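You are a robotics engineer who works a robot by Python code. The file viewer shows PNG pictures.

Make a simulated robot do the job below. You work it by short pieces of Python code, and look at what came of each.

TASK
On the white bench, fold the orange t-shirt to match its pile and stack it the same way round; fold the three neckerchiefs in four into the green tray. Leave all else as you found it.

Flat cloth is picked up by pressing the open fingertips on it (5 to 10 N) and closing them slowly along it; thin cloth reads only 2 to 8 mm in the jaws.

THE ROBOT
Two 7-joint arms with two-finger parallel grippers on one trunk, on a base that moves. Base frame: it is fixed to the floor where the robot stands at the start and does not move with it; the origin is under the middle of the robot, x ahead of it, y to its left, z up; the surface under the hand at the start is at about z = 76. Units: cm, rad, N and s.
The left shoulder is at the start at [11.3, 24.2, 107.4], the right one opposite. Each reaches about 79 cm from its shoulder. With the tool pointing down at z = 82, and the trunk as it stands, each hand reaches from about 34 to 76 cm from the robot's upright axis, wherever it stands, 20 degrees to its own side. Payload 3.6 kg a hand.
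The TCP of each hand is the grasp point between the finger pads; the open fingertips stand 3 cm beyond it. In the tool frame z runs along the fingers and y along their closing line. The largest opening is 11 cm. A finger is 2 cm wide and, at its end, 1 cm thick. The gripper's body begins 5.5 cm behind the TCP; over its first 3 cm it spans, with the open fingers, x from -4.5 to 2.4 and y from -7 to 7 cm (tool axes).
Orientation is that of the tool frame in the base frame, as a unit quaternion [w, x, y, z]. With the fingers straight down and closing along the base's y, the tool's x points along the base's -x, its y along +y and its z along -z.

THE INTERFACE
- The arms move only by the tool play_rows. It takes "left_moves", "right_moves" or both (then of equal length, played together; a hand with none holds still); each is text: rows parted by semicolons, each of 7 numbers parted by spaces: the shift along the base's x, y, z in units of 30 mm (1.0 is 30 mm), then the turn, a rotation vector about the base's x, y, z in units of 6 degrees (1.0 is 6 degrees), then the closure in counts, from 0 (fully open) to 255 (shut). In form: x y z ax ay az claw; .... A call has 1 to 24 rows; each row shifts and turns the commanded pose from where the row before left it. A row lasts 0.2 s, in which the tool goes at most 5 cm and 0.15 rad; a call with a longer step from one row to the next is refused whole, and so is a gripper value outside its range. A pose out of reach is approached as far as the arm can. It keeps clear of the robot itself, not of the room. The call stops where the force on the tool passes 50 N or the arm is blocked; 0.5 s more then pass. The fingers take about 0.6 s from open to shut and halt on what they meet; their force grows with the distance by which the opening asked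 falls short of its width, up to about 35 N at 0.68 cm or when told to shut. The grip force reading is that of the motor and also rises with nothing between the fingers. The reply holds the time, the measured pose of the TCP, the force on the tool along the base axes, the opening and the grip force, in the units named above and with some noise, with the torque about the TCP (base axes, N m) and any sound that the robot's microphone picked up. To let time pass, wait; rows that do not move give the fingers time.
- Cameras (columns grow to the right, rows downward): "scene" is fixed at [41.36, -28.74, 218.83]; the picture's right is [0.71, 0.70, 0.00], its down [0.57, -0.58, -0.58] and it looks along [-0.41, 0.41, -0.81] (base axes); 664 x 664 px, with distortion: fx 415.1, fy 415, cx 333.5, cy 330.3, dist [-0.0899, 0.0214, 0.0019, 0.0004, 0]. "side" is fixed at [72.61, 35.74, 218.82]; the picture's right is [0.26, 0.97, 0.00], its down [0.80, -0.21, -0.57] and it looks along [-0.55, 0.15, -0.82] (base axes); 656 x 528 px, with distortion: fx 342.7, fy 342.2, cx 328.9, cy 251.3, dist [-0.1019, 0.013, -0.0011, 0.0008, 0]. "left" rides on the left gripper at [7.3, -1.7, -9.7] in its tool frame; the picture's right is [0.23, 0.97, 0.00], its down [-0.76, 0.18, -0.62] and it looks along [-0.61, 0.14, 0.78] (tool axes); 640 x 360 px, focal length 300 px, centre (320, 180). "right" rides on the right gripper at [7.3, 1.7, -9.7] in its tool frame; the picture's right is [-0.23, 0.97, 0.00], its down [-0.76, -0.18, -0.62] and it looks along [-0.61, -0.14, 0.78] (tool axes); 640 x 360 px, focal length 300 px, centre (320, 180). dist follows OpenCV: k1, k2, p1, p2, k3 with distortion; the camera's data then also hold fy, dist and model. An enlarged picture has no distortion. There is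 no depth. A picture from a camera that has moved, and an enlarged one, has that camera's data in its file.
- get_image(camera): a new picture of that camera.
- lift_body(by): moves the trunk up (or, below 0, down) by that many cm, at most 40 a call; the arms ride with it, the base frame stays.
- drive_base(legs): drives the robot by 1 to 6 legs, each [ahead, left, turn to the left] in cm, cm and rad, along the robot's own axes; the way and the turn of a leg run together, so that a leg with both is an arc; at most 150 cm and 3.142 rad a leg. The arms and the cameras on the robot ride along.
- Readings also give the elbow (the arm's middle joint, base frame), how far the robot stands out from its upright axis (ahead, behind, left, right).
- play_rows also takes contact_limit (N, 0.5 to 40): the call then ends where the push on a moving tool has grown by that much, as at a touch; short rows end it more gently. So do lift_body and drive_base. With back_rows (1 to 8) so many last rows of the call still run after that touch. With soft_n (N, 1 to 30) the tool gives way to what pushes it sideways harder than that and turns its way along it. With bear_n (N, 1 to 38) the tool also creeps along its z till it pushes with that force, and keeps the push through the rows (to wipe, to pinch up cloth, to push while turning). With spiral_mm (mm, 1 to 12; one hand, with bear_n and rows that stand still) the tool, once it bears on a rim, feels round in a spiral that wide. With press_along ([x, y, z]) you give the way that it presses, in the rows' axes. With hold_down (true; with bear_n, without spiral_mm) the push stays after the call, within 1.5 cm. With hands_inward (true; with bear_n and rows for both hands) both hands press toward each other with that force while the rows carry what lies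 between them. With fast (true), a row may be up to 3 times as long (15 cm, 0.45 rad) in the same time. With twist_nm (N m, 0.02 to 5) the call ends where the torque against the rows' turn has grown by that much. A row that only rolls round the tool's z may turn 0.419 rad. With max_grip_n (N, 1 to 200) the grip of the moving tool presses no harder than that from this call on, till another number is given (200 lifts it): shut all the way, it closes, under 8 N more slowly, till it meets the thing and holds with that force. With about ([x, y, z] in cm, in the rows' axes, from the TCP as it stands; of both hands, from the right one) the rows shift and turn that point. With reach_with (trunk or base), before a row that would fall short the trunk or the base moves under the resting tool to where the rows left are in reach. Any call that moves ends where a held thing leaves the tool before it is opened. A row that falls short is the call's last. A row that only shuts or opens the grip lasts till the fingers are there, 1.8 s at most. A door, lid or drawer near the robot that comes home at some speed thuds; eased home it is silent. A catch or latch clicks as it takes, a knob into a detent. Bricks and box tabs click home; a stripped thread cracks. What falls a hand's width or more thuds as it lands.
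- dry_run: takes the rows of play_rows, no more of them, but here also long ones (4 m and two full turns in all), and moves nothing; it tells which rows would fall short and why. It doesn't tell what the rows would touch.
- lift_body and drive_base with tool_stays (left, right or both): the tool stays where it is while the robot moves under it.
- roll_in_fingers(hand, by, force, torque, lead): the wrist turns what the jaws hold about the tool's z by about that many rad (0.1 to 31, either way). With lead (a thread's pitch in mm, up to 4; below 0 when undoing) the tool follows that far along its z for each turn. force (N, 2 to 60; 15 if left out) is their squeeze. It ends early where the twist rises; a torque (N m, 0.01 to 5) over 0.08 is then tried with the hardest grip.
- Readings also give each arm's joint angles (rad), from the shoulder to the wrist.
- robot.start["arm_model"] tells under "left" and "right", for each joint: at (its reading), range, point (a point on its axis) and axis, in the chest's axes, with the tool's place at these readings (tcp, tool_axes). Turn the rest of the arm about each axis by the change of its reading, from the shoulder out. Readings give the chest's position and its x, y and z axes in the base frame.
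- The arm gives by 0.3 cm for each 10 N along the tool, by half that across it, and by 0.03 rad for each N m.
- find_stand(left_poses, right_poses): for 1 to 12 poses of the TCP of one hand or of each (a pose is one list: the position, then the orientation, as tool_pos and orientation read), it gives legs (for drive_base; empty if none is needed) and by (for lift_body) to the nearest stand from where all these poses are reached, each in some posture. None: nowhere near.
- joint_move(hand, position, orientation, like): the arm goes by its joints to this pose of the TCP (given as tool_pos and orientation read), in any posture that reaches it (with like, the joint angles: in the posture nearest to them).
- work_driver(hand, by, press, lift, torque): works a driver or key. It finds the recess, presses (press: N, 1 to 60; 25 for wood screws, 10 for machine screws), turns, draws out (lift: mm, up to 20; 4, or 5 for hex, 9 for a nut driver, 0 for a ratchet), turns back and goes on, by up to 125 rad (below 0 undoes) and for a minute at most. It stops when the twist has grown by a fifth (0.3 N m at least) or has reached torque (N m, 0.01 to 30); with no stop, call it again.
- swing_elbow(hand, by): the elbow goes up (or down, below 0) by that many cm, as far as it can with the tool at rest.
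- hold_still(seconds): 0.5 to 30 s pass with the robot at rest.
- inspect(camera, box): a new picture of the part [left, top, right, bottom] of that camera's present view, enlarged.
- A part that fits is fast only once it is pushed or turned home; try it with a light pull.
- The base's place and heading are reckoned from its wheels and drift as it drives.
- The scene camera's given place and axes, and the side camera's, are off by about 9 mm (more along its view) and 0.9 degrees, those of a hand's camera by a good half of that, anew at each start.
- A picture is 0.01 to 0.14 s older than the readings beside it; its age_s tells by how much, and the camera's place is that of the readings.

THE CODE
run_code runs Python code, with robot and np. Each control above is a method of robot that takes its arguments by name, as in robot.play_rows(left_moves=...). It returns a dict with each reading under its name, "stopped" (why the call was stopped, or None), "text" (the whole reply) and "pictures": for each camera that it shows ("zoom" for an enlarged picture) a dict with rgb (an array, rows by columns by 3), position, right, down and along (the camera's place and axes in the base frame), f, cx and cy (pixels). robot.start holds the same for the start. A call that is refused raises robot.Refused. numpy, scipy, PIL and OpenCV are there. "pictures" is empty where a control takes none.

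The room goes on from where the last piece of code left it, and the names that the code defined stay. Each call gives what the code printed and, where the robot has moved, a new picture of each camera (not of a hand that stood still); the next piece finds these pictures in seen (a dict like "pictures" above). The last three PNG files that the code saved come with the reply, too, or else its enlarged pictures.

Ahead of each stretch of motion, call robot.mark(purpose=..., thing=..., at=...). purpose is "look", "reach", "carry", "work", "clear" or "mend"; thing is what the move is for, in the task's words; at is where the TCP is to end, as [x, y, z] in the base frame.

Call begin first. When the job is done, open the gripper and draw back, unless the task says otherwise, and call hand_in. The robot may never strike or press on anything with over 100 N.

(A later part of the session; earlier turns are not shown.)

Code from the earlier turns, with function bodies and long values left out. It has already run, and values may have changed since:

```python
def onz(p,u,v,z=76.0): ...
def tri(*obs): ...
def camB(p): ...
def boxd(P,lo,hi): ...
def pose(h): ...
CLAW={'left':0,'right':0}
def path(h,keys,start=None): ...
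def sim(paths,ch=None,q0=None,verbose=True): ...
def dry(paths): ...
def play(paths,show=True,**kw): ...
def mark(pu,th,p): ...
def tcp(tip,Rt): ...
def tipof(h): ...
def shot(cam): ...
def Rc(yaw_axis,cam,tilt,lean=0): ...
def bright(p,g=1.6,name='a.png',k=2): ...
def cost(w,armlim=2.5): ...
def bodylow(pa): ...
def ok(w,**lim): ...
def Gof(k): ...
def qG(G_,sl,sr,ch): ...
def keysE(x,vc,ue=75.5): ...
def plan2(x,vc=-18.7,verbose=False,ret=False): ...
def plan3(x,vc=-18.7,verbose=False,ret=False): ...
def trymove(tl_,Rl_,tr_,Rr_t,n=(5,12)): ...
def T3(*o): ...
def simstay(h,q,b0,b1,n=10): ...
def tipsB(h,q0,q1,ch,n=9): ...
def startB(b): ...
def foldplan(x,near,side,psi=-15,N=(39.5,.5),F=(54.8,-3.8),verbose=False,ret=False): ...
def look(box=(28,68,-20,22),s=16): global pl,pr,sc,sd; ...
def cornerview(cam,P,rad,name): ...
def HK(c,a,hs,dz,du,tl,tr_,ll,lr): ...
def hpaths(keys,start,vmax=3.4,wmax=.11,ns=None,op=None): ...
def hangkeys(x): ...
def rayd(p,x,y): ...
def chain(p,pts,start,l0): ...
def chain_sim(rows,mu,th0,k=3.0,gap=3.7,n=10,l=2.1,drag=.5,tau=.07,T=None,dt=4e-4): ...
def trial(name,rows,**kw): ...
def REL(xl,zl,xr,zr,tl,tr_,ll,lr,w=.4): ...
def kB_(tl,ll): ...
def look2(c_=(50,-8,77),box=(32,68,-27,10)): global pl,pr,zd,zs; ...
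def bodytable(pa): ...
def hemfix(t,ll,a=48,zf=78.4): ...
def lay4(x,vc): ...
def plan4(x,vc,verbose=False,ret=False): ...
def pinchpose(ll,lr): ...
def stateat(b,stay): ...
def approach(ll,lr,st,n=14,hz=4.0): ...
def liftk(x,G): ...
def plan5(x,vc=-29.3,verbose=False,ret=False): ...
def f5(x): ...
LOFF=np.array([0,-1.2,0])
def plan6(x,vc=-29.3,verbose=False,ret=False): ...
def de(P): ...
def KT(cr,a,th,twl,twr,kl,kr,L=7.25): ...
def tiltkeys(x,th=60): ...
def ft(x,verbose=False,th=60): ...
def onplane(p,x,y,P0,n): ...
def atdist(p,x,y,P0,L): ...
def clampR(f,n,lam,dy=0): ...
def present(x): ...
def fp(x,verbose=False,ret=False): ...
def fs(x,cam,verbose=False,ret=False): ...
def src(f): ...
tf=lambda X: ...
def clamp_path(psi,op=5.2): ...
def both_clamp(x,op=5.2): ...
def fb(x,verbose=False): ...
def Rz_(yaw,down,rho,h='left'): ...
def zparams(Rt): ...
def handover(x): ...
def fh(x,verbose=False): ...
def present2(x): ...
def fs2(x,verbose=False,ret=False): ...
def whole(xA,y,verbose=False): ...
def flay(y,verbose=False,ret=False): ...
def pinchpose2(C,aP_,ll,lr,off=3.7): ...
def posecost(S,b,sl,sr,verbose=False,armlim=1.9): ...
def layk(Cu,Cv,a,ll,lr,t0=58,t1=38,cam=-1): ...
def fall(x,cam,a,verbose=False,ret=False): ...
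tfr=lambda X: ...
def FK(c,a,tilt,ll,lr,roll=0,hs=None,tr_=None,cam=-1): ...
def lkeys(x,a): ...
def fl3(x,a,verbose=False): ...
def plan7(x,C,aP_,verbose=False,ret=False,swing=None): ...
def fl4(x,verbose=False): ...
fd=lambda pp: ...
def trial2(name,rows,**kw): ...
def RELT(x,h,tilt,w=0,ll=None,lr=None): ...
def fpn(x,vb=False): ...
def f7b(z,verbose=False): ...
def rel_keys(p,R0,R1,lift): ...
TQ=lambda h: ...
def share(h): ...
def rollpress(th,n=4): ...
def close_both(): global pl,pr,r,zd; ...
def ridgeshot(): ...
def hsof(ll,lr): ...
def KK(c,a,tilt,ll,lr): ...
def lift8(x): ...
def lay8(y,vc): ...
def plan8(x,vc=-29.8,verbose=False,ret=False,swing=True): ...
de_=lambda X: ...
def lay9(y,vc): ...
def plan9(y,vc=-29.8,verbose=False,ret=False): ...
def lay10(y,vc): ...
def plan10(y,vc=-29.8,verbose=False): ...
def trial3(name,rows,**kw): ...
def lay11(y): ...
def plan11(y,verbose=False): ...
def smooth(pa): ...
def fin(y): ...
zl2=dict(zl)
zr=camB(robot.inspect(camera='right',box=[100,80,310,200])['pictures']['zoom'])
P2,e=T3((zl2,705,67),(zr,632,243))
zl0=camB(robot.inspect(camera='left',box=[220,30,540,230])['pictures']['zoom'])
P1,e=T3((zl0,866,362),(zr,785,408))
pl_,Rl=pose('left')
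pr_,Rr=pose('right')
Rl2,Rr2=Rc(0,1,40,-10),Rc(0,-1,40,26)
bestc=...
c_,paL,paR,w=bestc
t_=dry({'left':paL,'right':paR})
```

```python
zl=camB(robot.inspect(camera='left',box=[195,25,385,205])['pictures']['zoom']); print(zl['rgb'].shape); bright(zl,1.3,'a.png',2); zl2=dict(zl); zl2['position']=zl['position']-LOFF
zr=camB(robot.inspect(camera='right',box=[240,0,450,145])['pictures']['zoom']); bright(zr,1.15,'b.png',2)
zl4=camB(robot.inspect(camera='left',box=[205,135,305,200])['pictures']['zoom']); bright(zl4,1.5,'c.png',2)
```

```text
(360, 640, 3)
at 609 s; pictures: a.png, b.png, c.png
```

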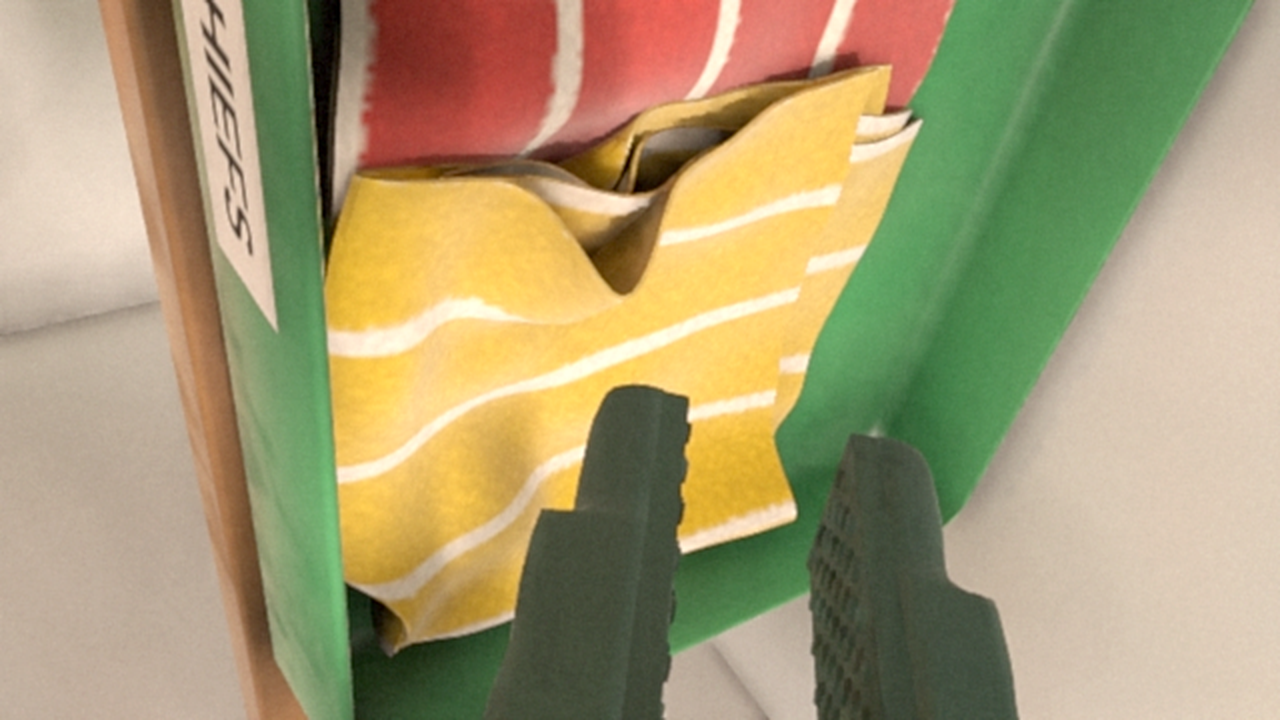

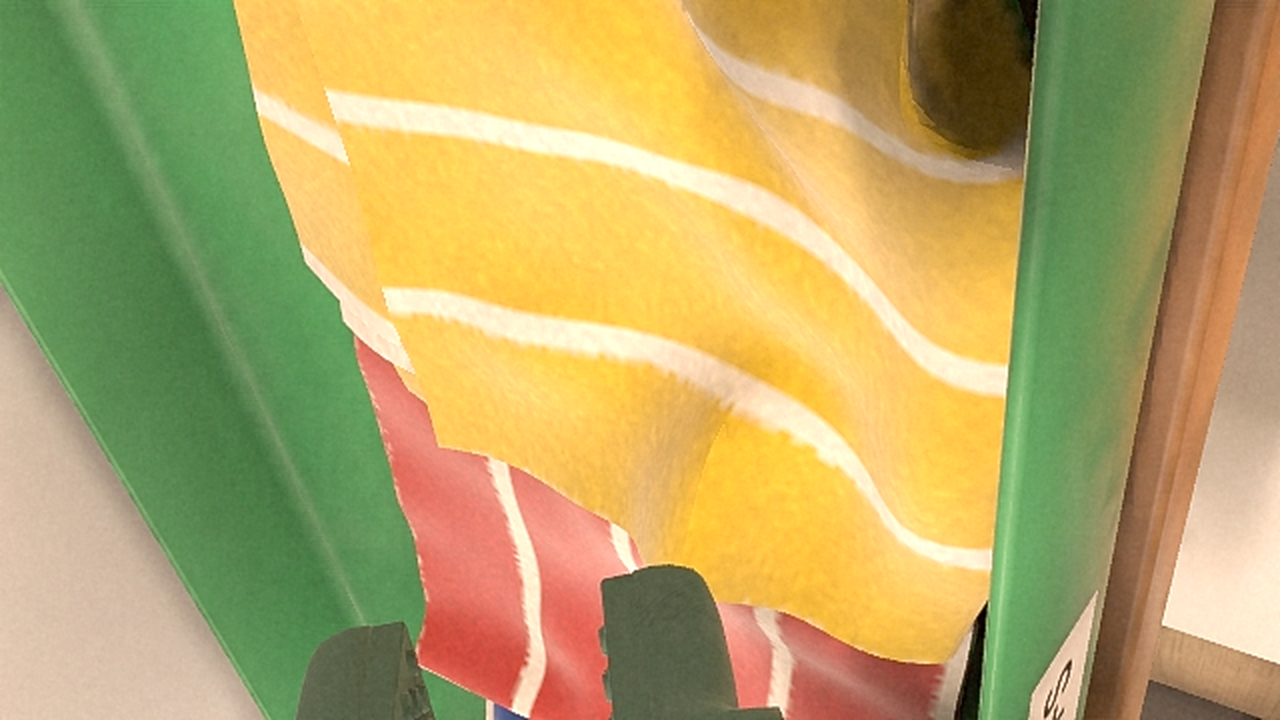

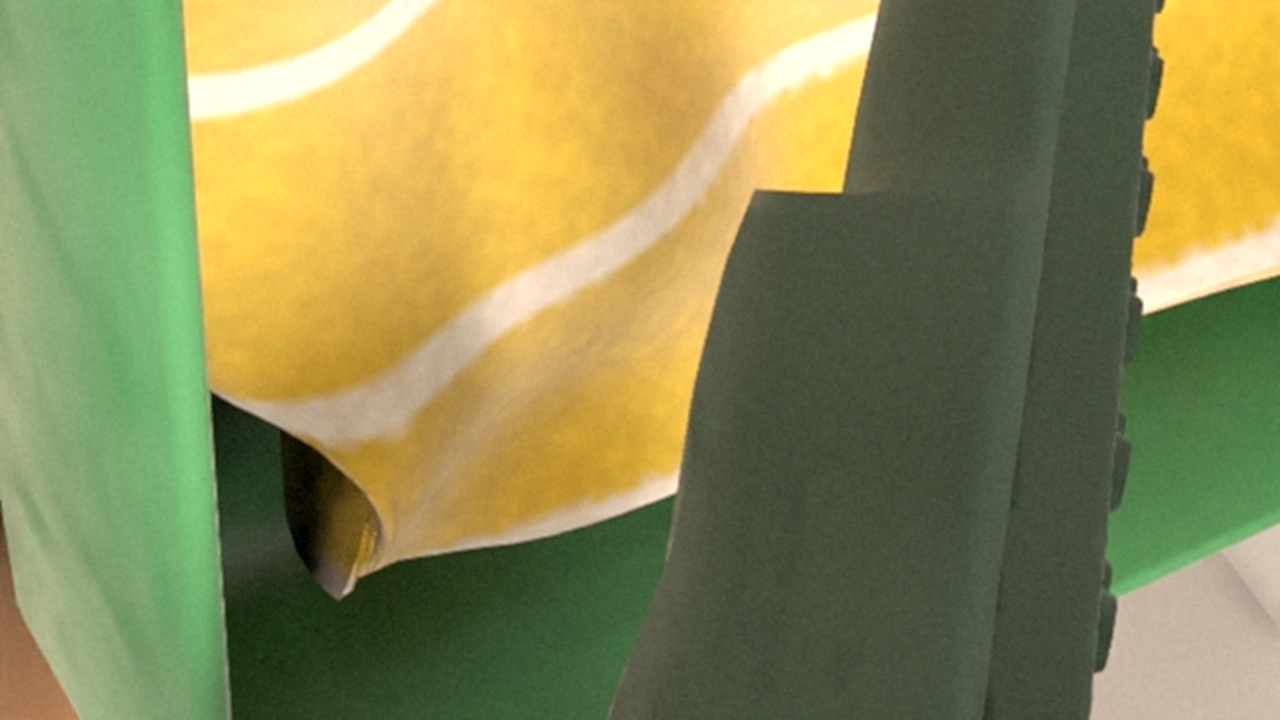

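```python
def curve3(pa,A_,pb,B_,n=60):
    B_=np.array(B_,float); t=np.linspace(0,len(B_)-1,n*3); Bd=np.c_[np.interp(t,np.arange(len(B_)),B_[:,0]),np.interp(t,np.arange(len(B_)),B_[:,1])]; out=[]
    for a in A_:
        c=[tri((pa,a[0]/2,a[1]/2),(pb,b[0]/2,b[1]/2)) for b in Bd]; e=[max(x[1]) for x in c]; i=int(np.argmin(e)); out.append((*np.round(c[i][0],1),round(e[i],2)))
    return np.array(out)
np.set_printoptions(suppress=True,linewidth=160)
s1L=[(330,343),(380,340),(420,325),(460,308),(505,312),(665,238),(720,226),(780,207),(838,195)]; s1R=[(385,300),(450,303),(530,328),(640,345),(700,370),(770,415),(840,460),(890,525),(930,553),(990,560)]
s2L=[(340,474),(385,462),(425,432),(470,405),(540,383),(610,355),(700,322),(797,296)]; s2R=[(332,103),(450,118),(600,148),(700,180),(780,215),(850,272),(910,350),(960,376),(1005,382)]
s3L=[(360,592),(400,590),(440,560),(500,522),(540,475),(583,453)]; s3R=[(690,20),(740,75),(830,108),(900,155),(960,175),(1020,170)]
eL=[(357,176),(440,178),(515,183),(570,230),(600,272),(625,293),(650,260),(680,170),(740,125),(800,90),(878,70)]; eR=[(440,447),(500,458),(560,490),(620,527),(660,565),(730,603),(790,615),(860,650),(950,662)]
for nm,a,b in(('s1',s1L,s1R),('s2',s2L,s2R),('s3',s3L,s3R),('left edge',eL,eR)): print(nm); print(curve3(zl2,a,zr,b))
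print('front rim',[np.round(onz(zl2,x/2,y/2,116),1) for x,y in((310,100),(335,450),(350,680))],[np.round(onz(zr,x/2,y/2,116),1) for x,y in((1035,30),(1005,400),(985,700))])
```

```text
s1
[[ 70.5  -24.9  114.1    0.26]
 [ 71.   -24.9  114.3    0.01]
 [ 71.7  -24.8  114.3    0.  ]
 [ 72.6  -25.   114.     0.01]
 [ 73.6  -25.6  113.8    0.01]
 [ 77.6  -25.5  113.1    0.  ]
 [ 78.9  -25.5  113.2    0.02]
 [ 80.5  -25.4  113.2    0.  ]
 [ 81.9  -25.3  113.5    0.01]]
s2
[[ 70.5  -28.1  114.1    0.28]
 [ 71.   -28.   114.1    0.  ]
 [ 71.9  -27.8  113.9    0.  ]
 [ 73.2  -28.2  113.3    0.  ]
 [ 75.1  -28.6  113.     0.  ]
 [ 76.9  -28.7  112.8    0.01]
 [ 79.4  -28.6  112.8    0.01]
 [ 82.1  -28.5  113.     0.01]]
s3
[[ 70.4  -31.2  114.5    0.22]
 [ 70.9  -31.2  114.7    0.  ]
 [ 71.9  -31.   114.5    0.  ]
 [ 73.6  -31.2  114.1    0.  ]
 [ 75.   -31.1  113.4    0.  ]
 [ 75.8  -30.9  113.1    0.37]]
left edge
[[ 71.1  -22.   113.9    0.19]
 [ 72.1  -22.1  114.2    0.01]
 [ 73.2  -22.3  114.5    0.01]
 [ 74.   -23.   115.     0.01]
 [ 74.4  -23.6  115.4    0.01]
 [ 74.8  -24.   115.6    0.01]
 [ 75.4  -23.7  115.4    0.  ]
 [ 76.4  -22.7  114.5    0.  ]
 [ 78.1  -22.6  114.     0.01]
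 [ 79.8  -22.4  113.6    0.01]
 [ 81.6  -22.3  113.7    0.01]]
front rim [array([ 69.5, -19.2, 116. ]), array([ 69.4, -25.1, 116. ]), array([ 69.2, -31.6, 116. ])] [array([ 70. , -33.6, 116. ]), array([ 70. , -29.7, 116. ]), array([ 69.8, -24.4, 116. ])]
at 609 s; pictures: none, as the robot has not moved
```

```python
def pat(y):
    tL_,lL,tR_,lR,uL,uR=y; Rl2=Rc(0,1,tL_,lL); Rr2=Rc(0,-1,tR_,lR)
    a=np.array([uL,-23.8,114.5])+LOFF; b=np.array([uR,-32.7,113.7])
    paL=path('left',[(4,tcp(a+[-1.0,-.3,2.6],Rl2),Rl2,.0),(3,tcp(a,Rl2),Rl2,0)]); paR=path('right',[(4,tcp(b+[-.6,.7,3.2],Rr2),Rr2,0),(3,tcp(b,Rr2),Rr2,0)])
    return paL,paR
def deeper(pa,d): return pa+[(pa[-1][0]-[0,0,d],pa[-1][1],pa[-1][2])]
def fingerlow(pa):
    X=np.array([[x_,y_,z_] for x_ in(-1.1,1.1) for y_ in(-1.5,1.5) for z_ in np.linspace(3,-5.5,18)]); m=1e9
    for p,Rt,_ in pa:
        P=p+X@Rt.T; m=min(m,boxd(P,[69.2,-38,110],[89.3,-36.5,116]).min(),boxd(P,[69.2,-38,110],[70,2,116]).min())
    return round(float(m),2)
for y in([31,-8,31,19,76.3,76.5],[33,-8,33,18,76.3,77],[29,-8,29,20,76.2,76.2]):
    paL,paR=pat(y); Q,w=sim({'left':deeper(paL,1.2),'right':deeper(paR,1.2)}); print(y,bodylow(deeper(paL,1.2)),bodylow(deeper(paR,1.2)),fingerlow(deeper(paR,1.2)))
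```

```text
sim 8 rows {'l.shelf': (1.74, 8), 'l.torso': (4.63, 4), 'l.camarm': (3.07, 1), 'l.jl': (0.14, 4), 'r.wall': (4.91, 1), 'r.shelf': (0.46, 8), 'r.camarm': (4.52, 1), 'arms': (1.87, 4)}
    left [ 1.45 -0.24 -0.41  0.75  0.78 -1.86 -0.4 ] sw 17
    right [ 1.45 -0.02 -0.47  0.73  1.25 -1.7  -0.91] sw 25
[31, -8, 31, 19, 76.3, 76.5] 2.13 0.66 0.85
sim 8 rows {'l.shelf': (1.57, 8), 'l.torso': (4.73, 4), 'l.camarm': (3.08, 1), 'r.wall': (4.94, 1), 'r.shelf': (0.11, 8), 'r.camarm': (4.56, 1), 'arms': (1.73, 4)}
    left [ 1.41 -0.23 -0.43  0.82  0.76 -1.86 -0.39] sw 17
    right [ 1.43 -0.01 -0.48  0.75  1.21 -1.66 -0.92] sw 25
[33, -8, 33, 18, 76.3, 77] 2.01 0.39 0.92
sim 8 rows {'l.shelf': (1.97, 8), 'l.torso': (4.53, 4), 'l.camarm': (3.06, 1), 'l.jl': (0.13, 4), 'r.wall': (4.91, 1), 'r.shelf': (0.7, 8), 'r.camarm': (4.5, 1), 'arms': (2.06, 4)}
    left [ 1.48 -0.25 -0.39  0.68  0.79 -1.86 -0.41] sw 16
    right [ 1.47 -0.02 -0.46  0.67  1.28 -1.72 -0.92] sw 24
[29, -8, 29, 20, 76.2, 76.2] 2.34 0.83 0.81
at 609 s; pictures: none, as the robot has not moved
```

```python
for y in([29,-18,27,9,76.2,76.],[29,-20,25,6,76.2,75.6],[29,-22,26,4,76.2,75.8],[29,-17,23,10,76.2,75.]):
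    paL,paR=pat(y); Q,w=sim({'left':deeper(paL,1.0),'right':deeper(paR,1.0)}); print(y,bodylow(deeper(paL,1.0)),bodylow(deeper(paR,1.0)),fingerlow(deeper(paR,1.0)))
```

```text
sim 8 rows {'l.shelf': (1.74, 8), 'l.camarm': (3.14, 1), 'r.shelf': (1.65, 8), 'r.camarm': (4.35, 1), 'arms': (1.86, 4)}
    left [ 1.39 -0.2  -0.31  0.85  0.88 -1.85 -0.49] sw 11
    right [ 1.53 -0.08 -0.56  0.63  1.18 -1.78 -0.78] sw 29
[29, -18, 27, 9, 76.2, 76.0] 1.76 2.04 1.95
sim 8 rows {'l.shelf': (1.61, 8), 'l.camarm': (3.15, 1), 'r.shelf': (2.05, 8), 'r.camarm': (4.28, 1), 'arms': (1.66, 4)}
    left [ 1.37 -0.19 -0.3   0.87  0.9  -1.84 -0.51] sw 11
    right [ 1.57 -0.11 -0.59  0.56  1.17 -1.8  -0.76] sw 31
[29, -20, 25, 6, 76.2, 75.6] 1.59 2.54 2.18
sim 8 rows {'l.shelf': (1.48, 8), 'l.camarm': (3.17, 1), 'r.shelf': (1.92, 8), 'r.camarm': (4.28, 1), 'arms': (1.67, 4)}
    left [ 1.36 -0.18 -0.28  0.89  0.92 -1.84 -0.53] sw 10
    right [ 1.56 -0.11 -0.61  0.58  1.14 -1.8  -0.74] sw 32
[29, -22, 26, 4, 76.2, 75.8] 1.4 2.5 2.27
sim 8 rows {'l.shelf': (1.79, 8), 'l.camarm': (3.13, 1), 'r.shelf': (2.34, 8), 'r.camarm': (4.27, 1), 'arms': (1.85, 4)}
    left [ 1.4  -0.2  -0.32  0.83  0.88 -1.86 -0.48] sw 12
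    right [ 1.57 -0.09 -0.55  0.55  1.24 -1.83 -0.78] sw 29
[29, -17, 23, 10, 76.2, 75.0] 1.85 2.65 1.82
at 609 s; pictures: none, as the robot has not moved
```

```python
y=[26.5,-16.5,25,9,76.0,75.8]; paL,paR=pat(y); Q,w=sim({'left':deeper(paL,1.2),'right':deeper(paR,1.0)}); print(bodylow(deeper(paL,1.2)),bodylow(deeper(paR,1.0))); t_=dry({'left':deeper(paL,1.2),'right':deeper(paR,1.0)})
if ok(w,shelf=1.5) and 'every row is in reach' in str(t_):
    mark('work','yellow neckerchief',paR[-1][0]); r=play({'left':paL[:5],'right':paR[:5]},show=False); print(r['stopped'])
    if not r['stopped']:
        r=play({'left':paL[4:],'right':paR[4:]},contact_limit=4,show=False); print(r['stopped'],tipof('left'),tipof('right'))
        if not r['stopped']: r=play({h:[(*pose(h),255)]*7 for h in('left','right')},bear_n=3,press_along=[0,0,-1])
        print(tipof('left'),tipof('right')); pl=shot('left'); pr=shot('right'); bright(pl,1.45,'a.png',2); bright(pr,1.45,'b.png',2)
```

```text
sim 8 rows {'l.shelf': (1.94, 8), 'l.camarm': (3.11, 1), 'r.shelf': (1.9, 8), 'r.camarm': (4.33, 1), 'r.q4': (0.29, 6), 'arms': (1.55, 4)}
    left [ 1.43 -0.21 -0.3   0.76  0.89 -1.87 -0.47] sw 11
    right [ 1.57 -0.1  -0.56  0.54  1.2  -1.78 -0.81] sw 30
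2.02 2.28
dry: every row is in reach
None
None [ 75.99 -25.08 114.5 ] [ 75.84 -32.74 113.65]
   left_mean force : [0.43, -0.14, -0.39]
   right_mean force : [0.07, 0.11, -0.01]
   left joints allow a turn about the tool's z of : [2.618, -3.665]
   right joints allow a turn about the tool's z of : [3.84, -2.094]
l tcp [ 74.68 -24.22 116.17] z [ 0.42 -0.28 -0.86] y [0.9  0.   0.44] open 0.0 grip 27.4 F [ 0.48 -0.18 -0.4 ] 
    q [ 1.44 -0.22 -0.3   0.76  0.89 -1.88 -0.47] elb [ 44.  -5. 121.] shelf 2.3
r tcp [ 74.58 -33.16 115.6 ] z [ 0.42  0.16 -0.9 ] y [-0.91 -0.   -0.42] open 0.0 grip 25.9 F [ 0.2  -0.03  0.  ] 
    q [ 1.58 -0.1  -0.55  0.52  1.2  -1.78 -0.81] elb [ 39. -41. 125.] shelf 2.1
[ 75.95 -25.06 113.59] [ 75.83 -32.69 112.91]
at 614 s; pictures: scene, right, left, side, a.png, b.png
```

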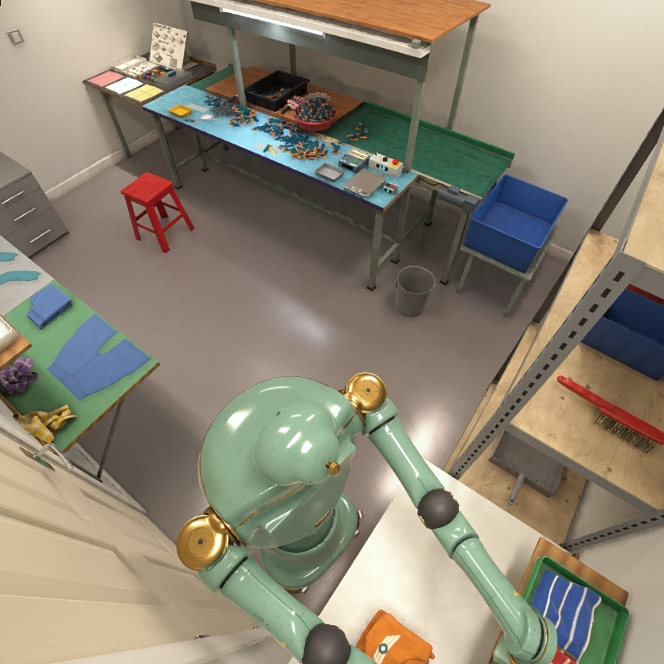

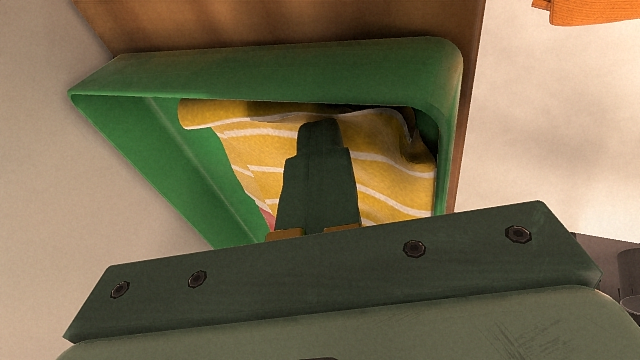

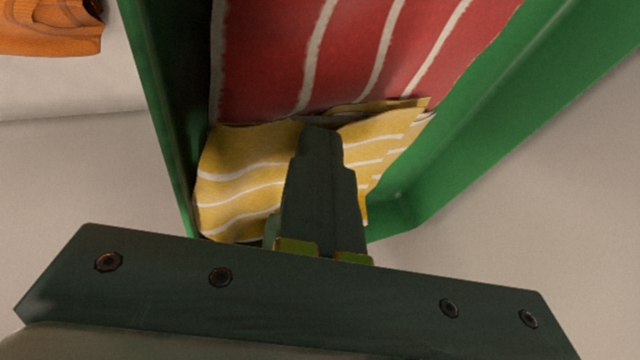

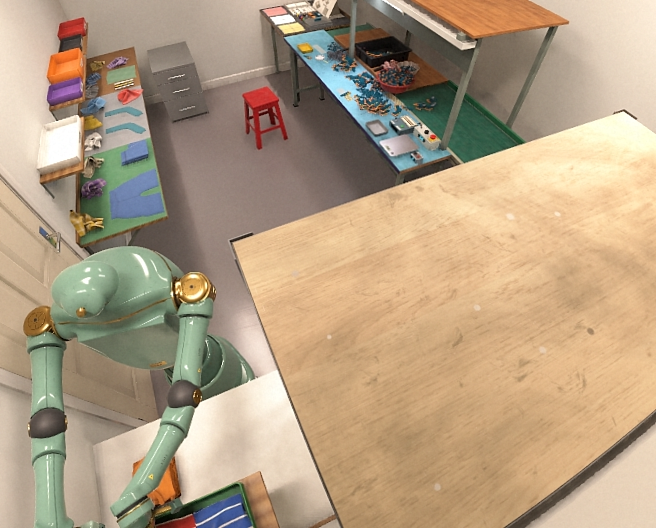

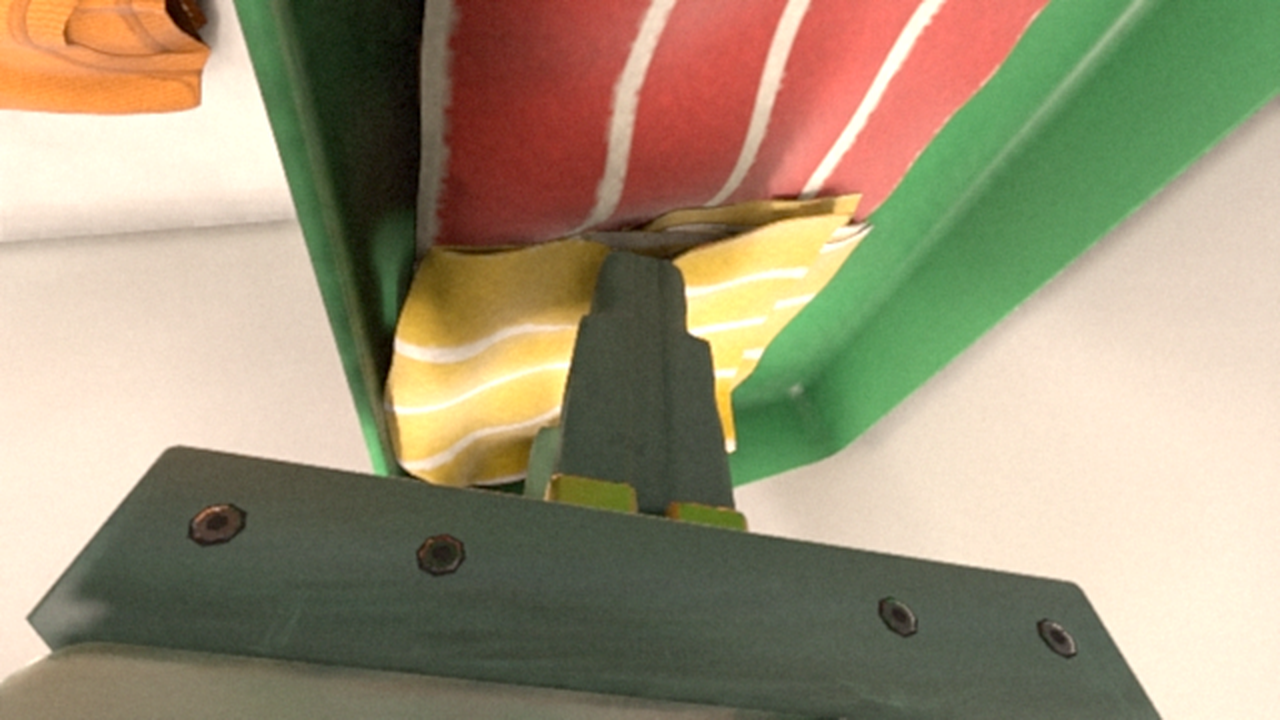

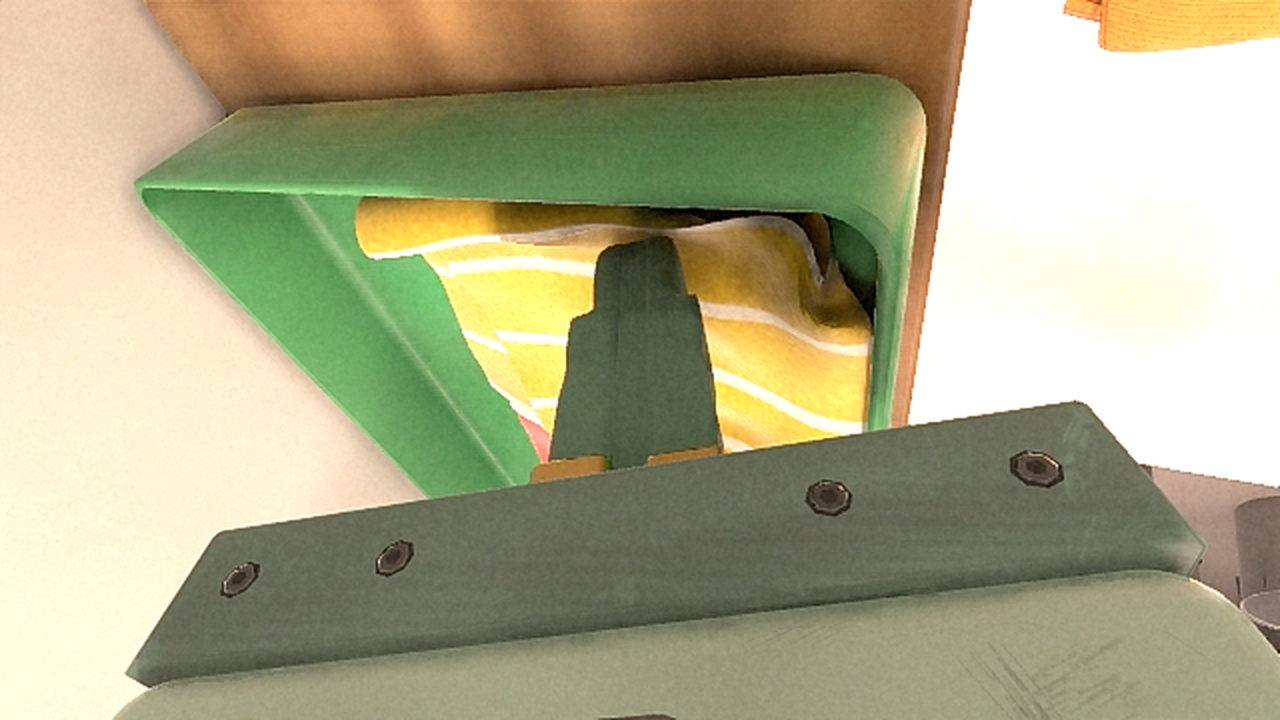

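```python
mark('work','yellow neckerchief',pose('right')[0]-[0,0,.5]); r=play({h:[(*pose(h),255)]*7 for h in('left','right')},bear_n=3,press_along=[0,0,-1]); print(tipof('left'),tipof('right'))
zr=camB(robot.inspect(camera='right',box=[165,80,455,230])['pictures']['zoom']); bright(zr,1.5,'b.png',2)
zl=camB(robot.inspect(camera='left',box=[180,80,450,250])['pictures']['zoom']); bright(zl,1.35,'a.png',2)
```

```text
left_mean force : [0.53, 0.08, 0.57]
   right_mean force : [0.27, -0.11, 0.87]
   left joints allow a turn about the tool's z of : [2.618, -3.665]
   right joints allow a turn about the tool's z of : [3.84, -2.094]
l tcp [ 74.66 -24.19 115.54] z [ 0.43 -0.29 -0.86] y [0.9  0.   0.45] open 0.0 grip 26.9 F [ 0.81 -0.03  2.6 ] 
    q [ 1.42 -0.21 -0.3   0.77  0.88 -1.87 -0.47] elb [ 44.  -5. 120.] shelf 1.8
r tcp [ 74.56 -33.2  114.99] z [ 0.42  0.16 -0.9 ] y [-0.91 -0.   -0.42] open 0.0 grip 25.6 F [ 0.2  -0.03  3.5 ] 
    q [ 1.57 -0.1  -0.56  0.54  1.19 -1.77 -0.81] elb [ 39. -41. 124.] shelf 1.6
[ 75.94 -25.05 112.97] [ 75.8  -32.72 112.3 ]
at 616 s; pictures: scene, right, left, side, b.png, a.png
```

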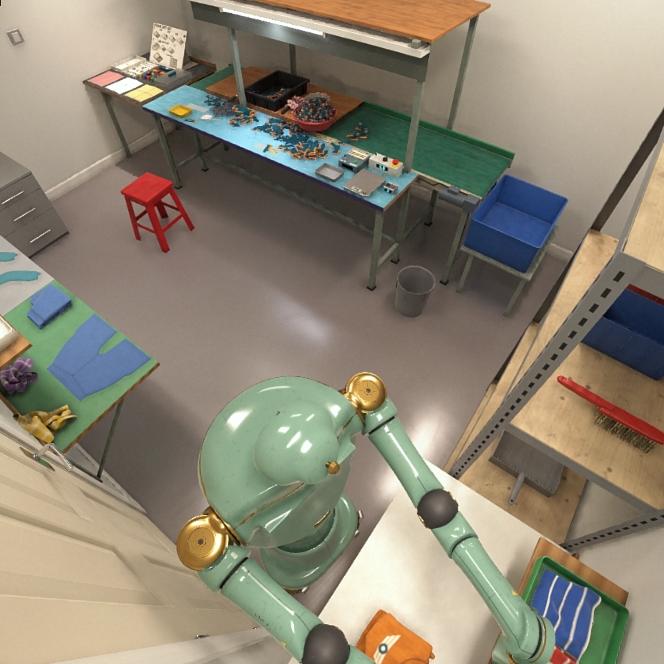

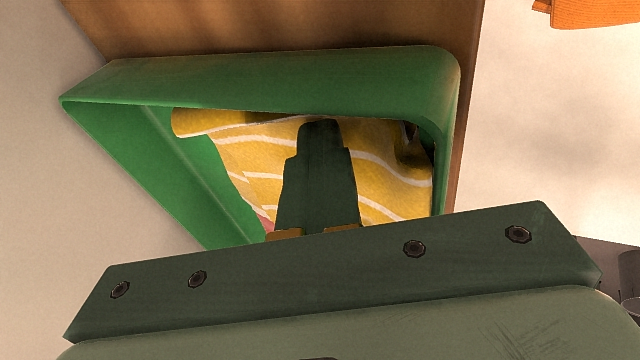

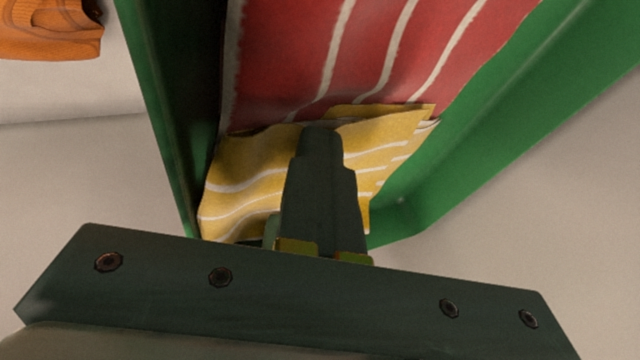

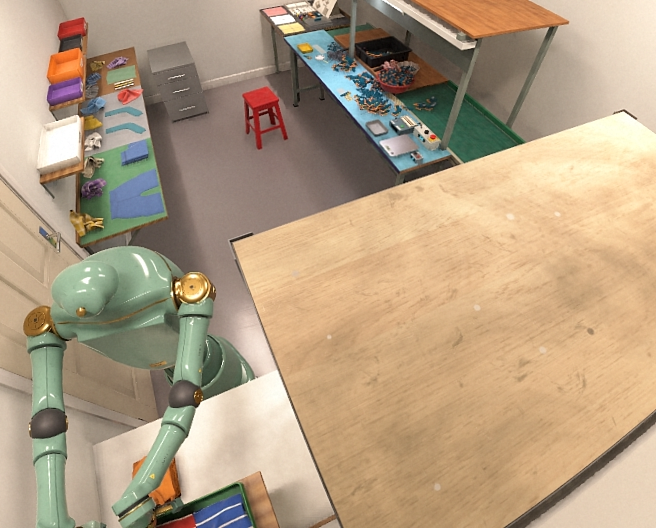

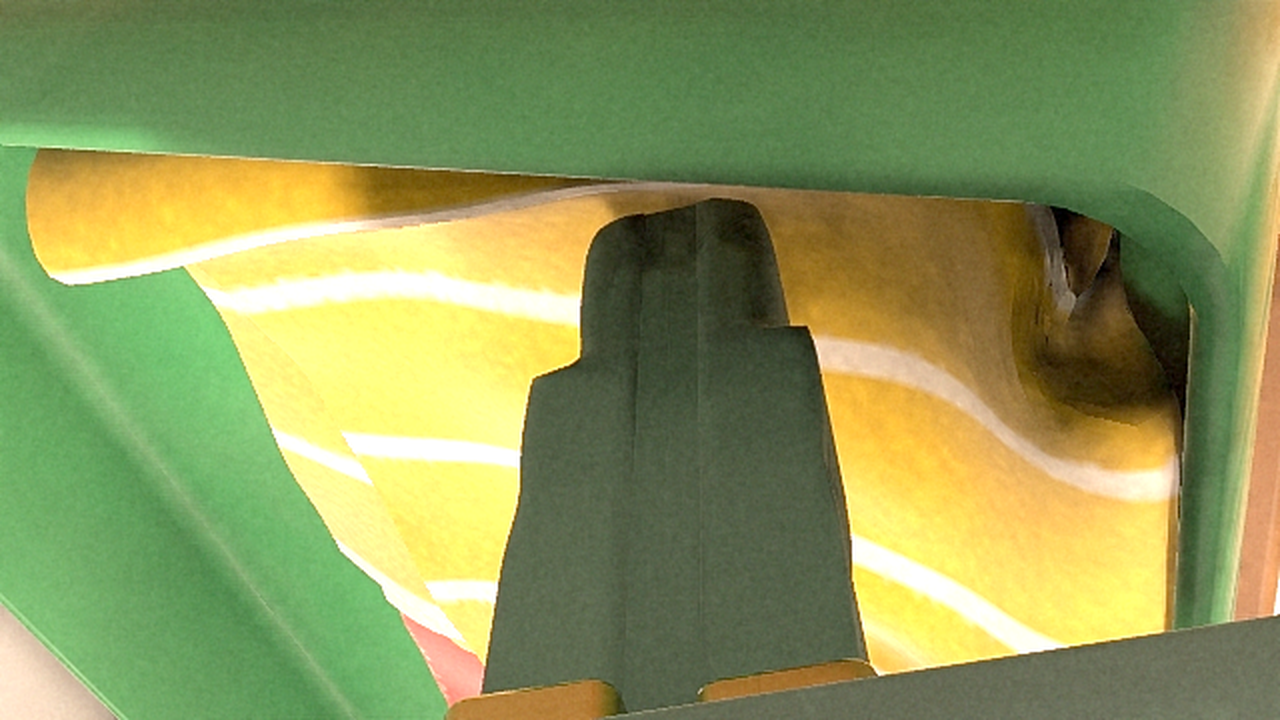

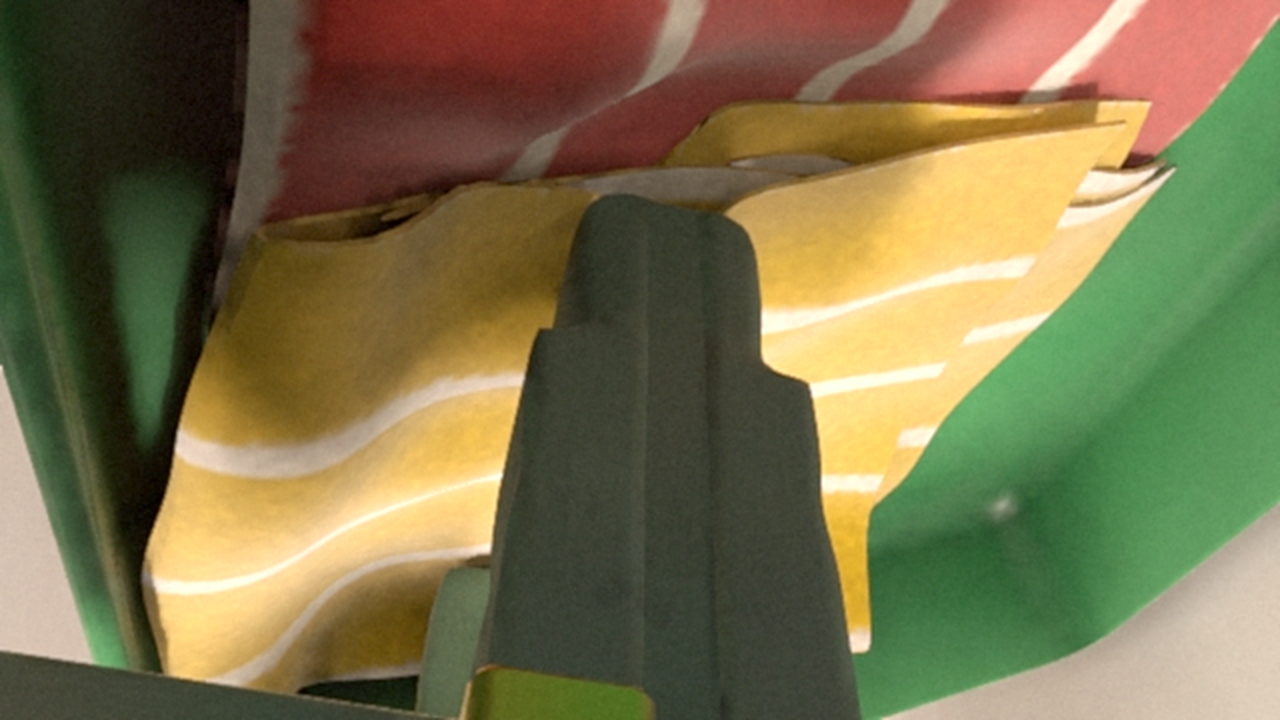

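```python
tl,tr=tipof('left'),tipof('right'); Rl0=pose('left')[1]; Rr0=pose('right')[1]
print(tl,tr,CLAW)
Rl1=Rc(0,1,40,-15); Rr1=Rc(0,-1,40,22)
Rlm=Rc(0,1,29,-16); Rrm=Rc(0,-1,28,12)
pl=path('left',[(2,tcp(tl+[0,0,2.2],Rl0),Rl0,None),(2,tcp(tl+[-.5,.8,5.5],Rlm),Rlm,None),(3,tcp((72.3,-21,121.7),Rl1),Rl1,None)])
pr=path('right',[(2,tcp(tr+[0,0,2.2],Rr0),Rr0,None),(2,tcp(tr+[-.5,.6,5.7],Rrm),Rrm,None),(3,tcp((72.4,-30,121.4),Rr1),Rr1,None)])
Q,w=sim({'left':pl,'right':pr}); print(ok(w,shelf=1.5),bodylow(pl),bodylow(pr))
```

```text
[ 75.94 -25.05 112.97] [ 75.8  -32.72 112.3 ] {'left': 255, 'right': 255}
sim 7 rows {'l.shelf': (2.58, 1), 'l.camarm': (3.03, 7), 'r.wall': (4.58, 7), 'r.shelf': (2.44, 1), 'r.camarm': (4.34, 7), 'r.q4': (0.26, 2), 'arms': (2.58, 2)}
    left [ 1.29 -0.19 -0.26  1.35  0.93 -2.25 -0.3 ] sw 8
    right [ 1.38  0.03 -0.43  1.19  1.34 -1.91 -0.64] sw 23
True 1.77 1.93
at 616 s; pictures: none, as the robot has not moved
```

```python
if ok(w,shelf=1.5):
    mark('clear','yellow neckerchief',pl[-1][0])
    r=play({'left':pl,'right':pr})
    pL=shot('left'); pR=shot('right')
    bright(pL,1.4,'a.png'); bright(pR,1.4,'b.png')
```

```text
left joints allow a turn about the tool's z of : [2.967, -3.491]
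   right joints allow a turn about the tool's z of : [3.84, -2.269]
l tcp [ 70.44 -20.16 123.82] z [ 0.62 -0.26 -0.74] y [0.76 0.   0.65] open 0.0 grip 27.2 F [ 0.73 -0.52 -0.2 ] 
    q [ 1.28 -0.19 -0.26  1.36  0.92 -2.26 -0.3 ] elb [ 43.  -4. 116.] camarm 3.0
r tcp [ 70.62 -31.13 123.31] z [ 0.6   0.37 -0.71] y [-0.77  0.   -0.64] open 0.0 grip 26.0 F [-0.15 -0.28  0.  ] 
    q [ 1.37  0.03 -0.43  1.2   1.33 -1.92 -0.64] elb [ 38. -45. 118.] camarm 4.3
at 618 s; pictures: scene, right, left, side, a.png, b.png
```

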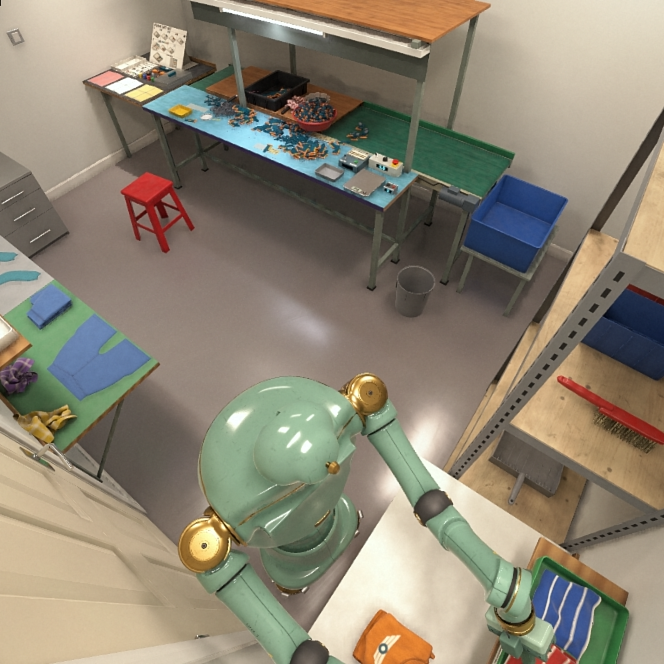

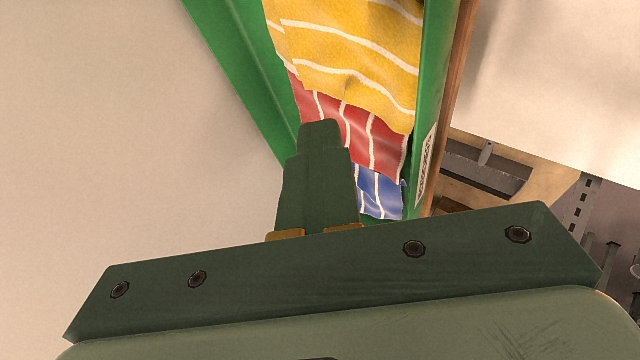

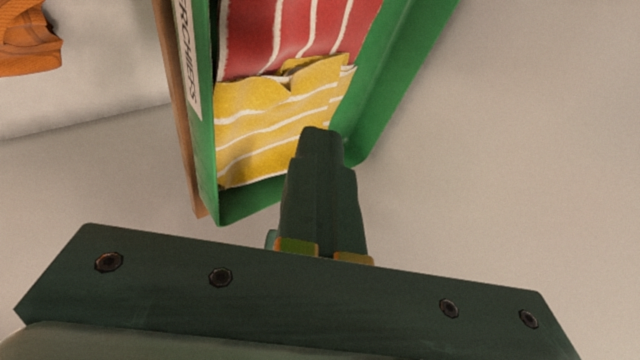

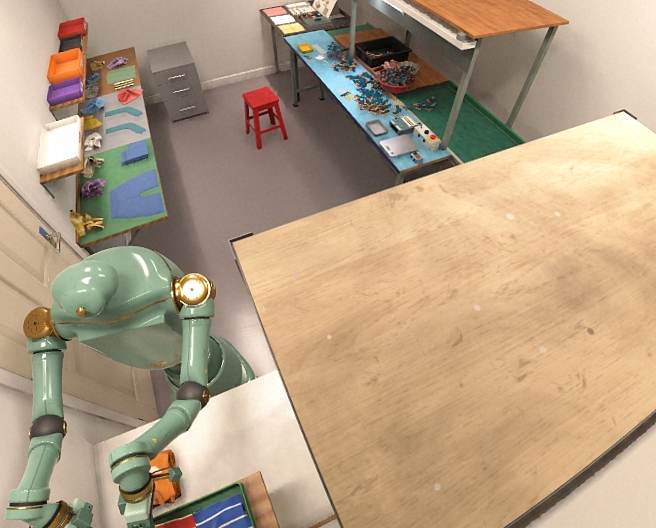

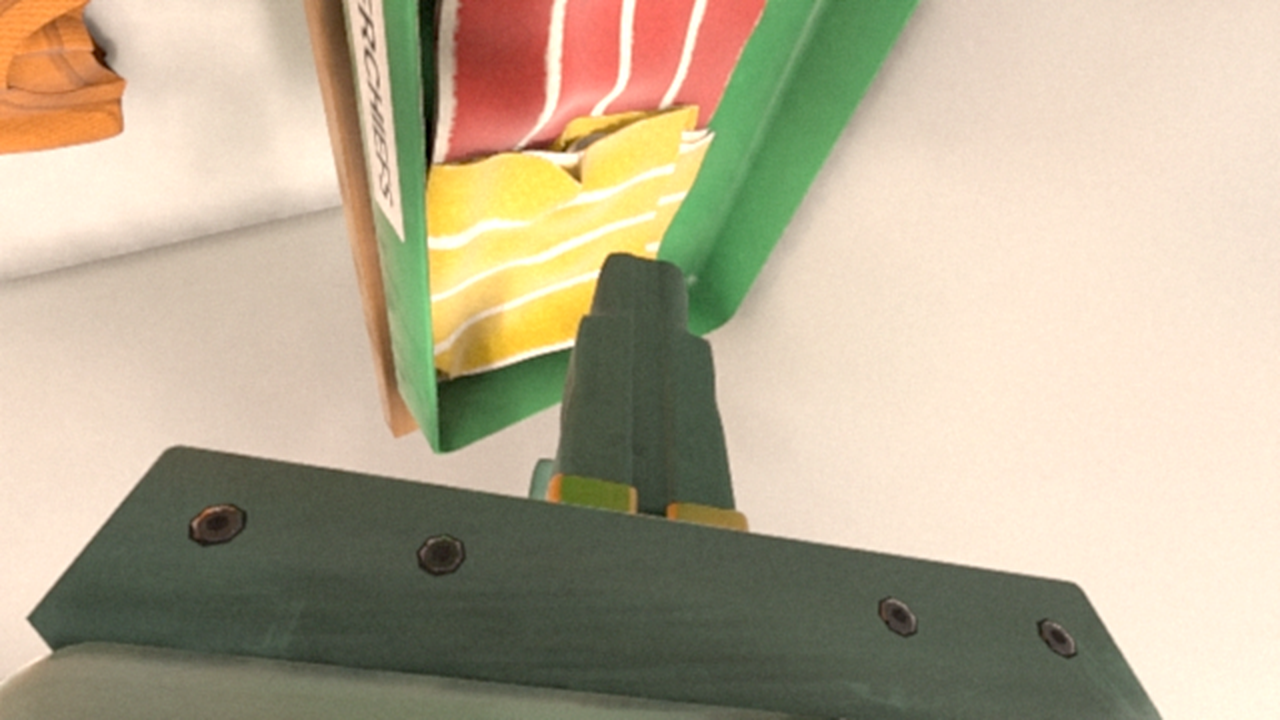

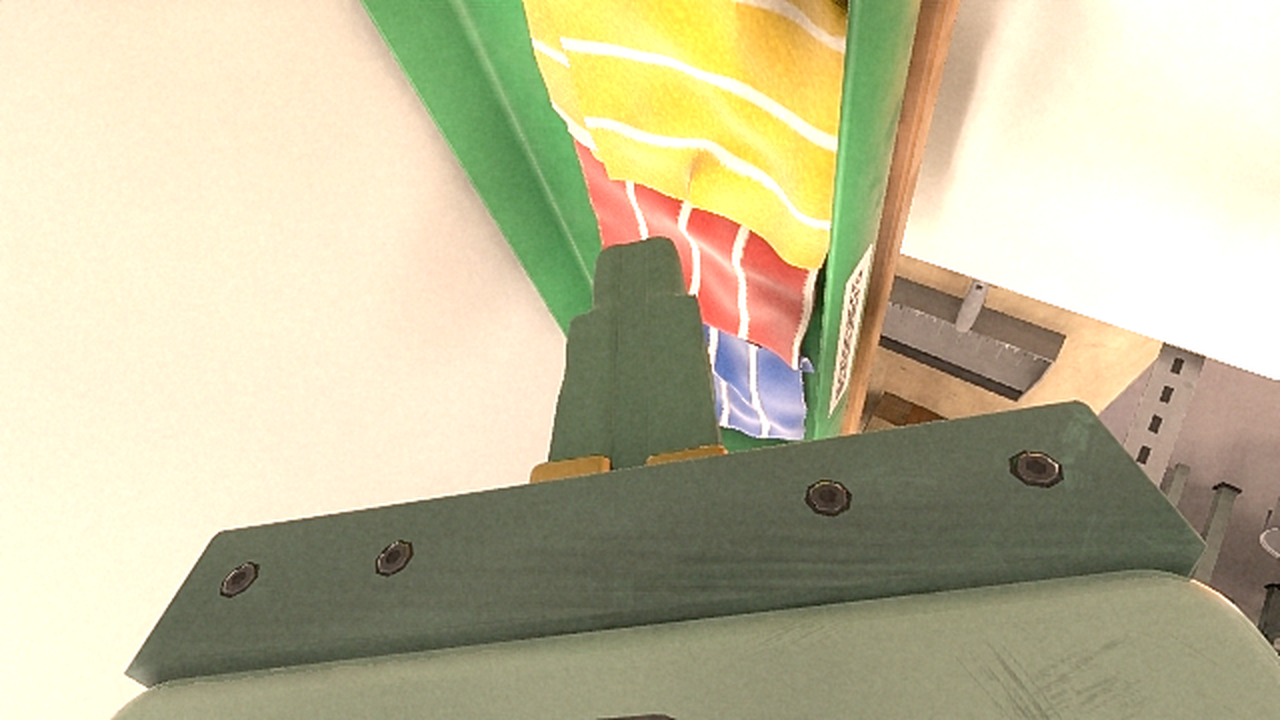

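```python
z1=robot.inspect(camera='left',box=[180,20,400,220]); z2=robot.inspect(camera='right',box=[230,0,450,180])
z3=robot.inspect(camera='scene',box=[330,530,664,664])
```

```text
at 618 s; pictures: 1224_zoom.png, 1225_zoom.png, 1226_zoom.png
```

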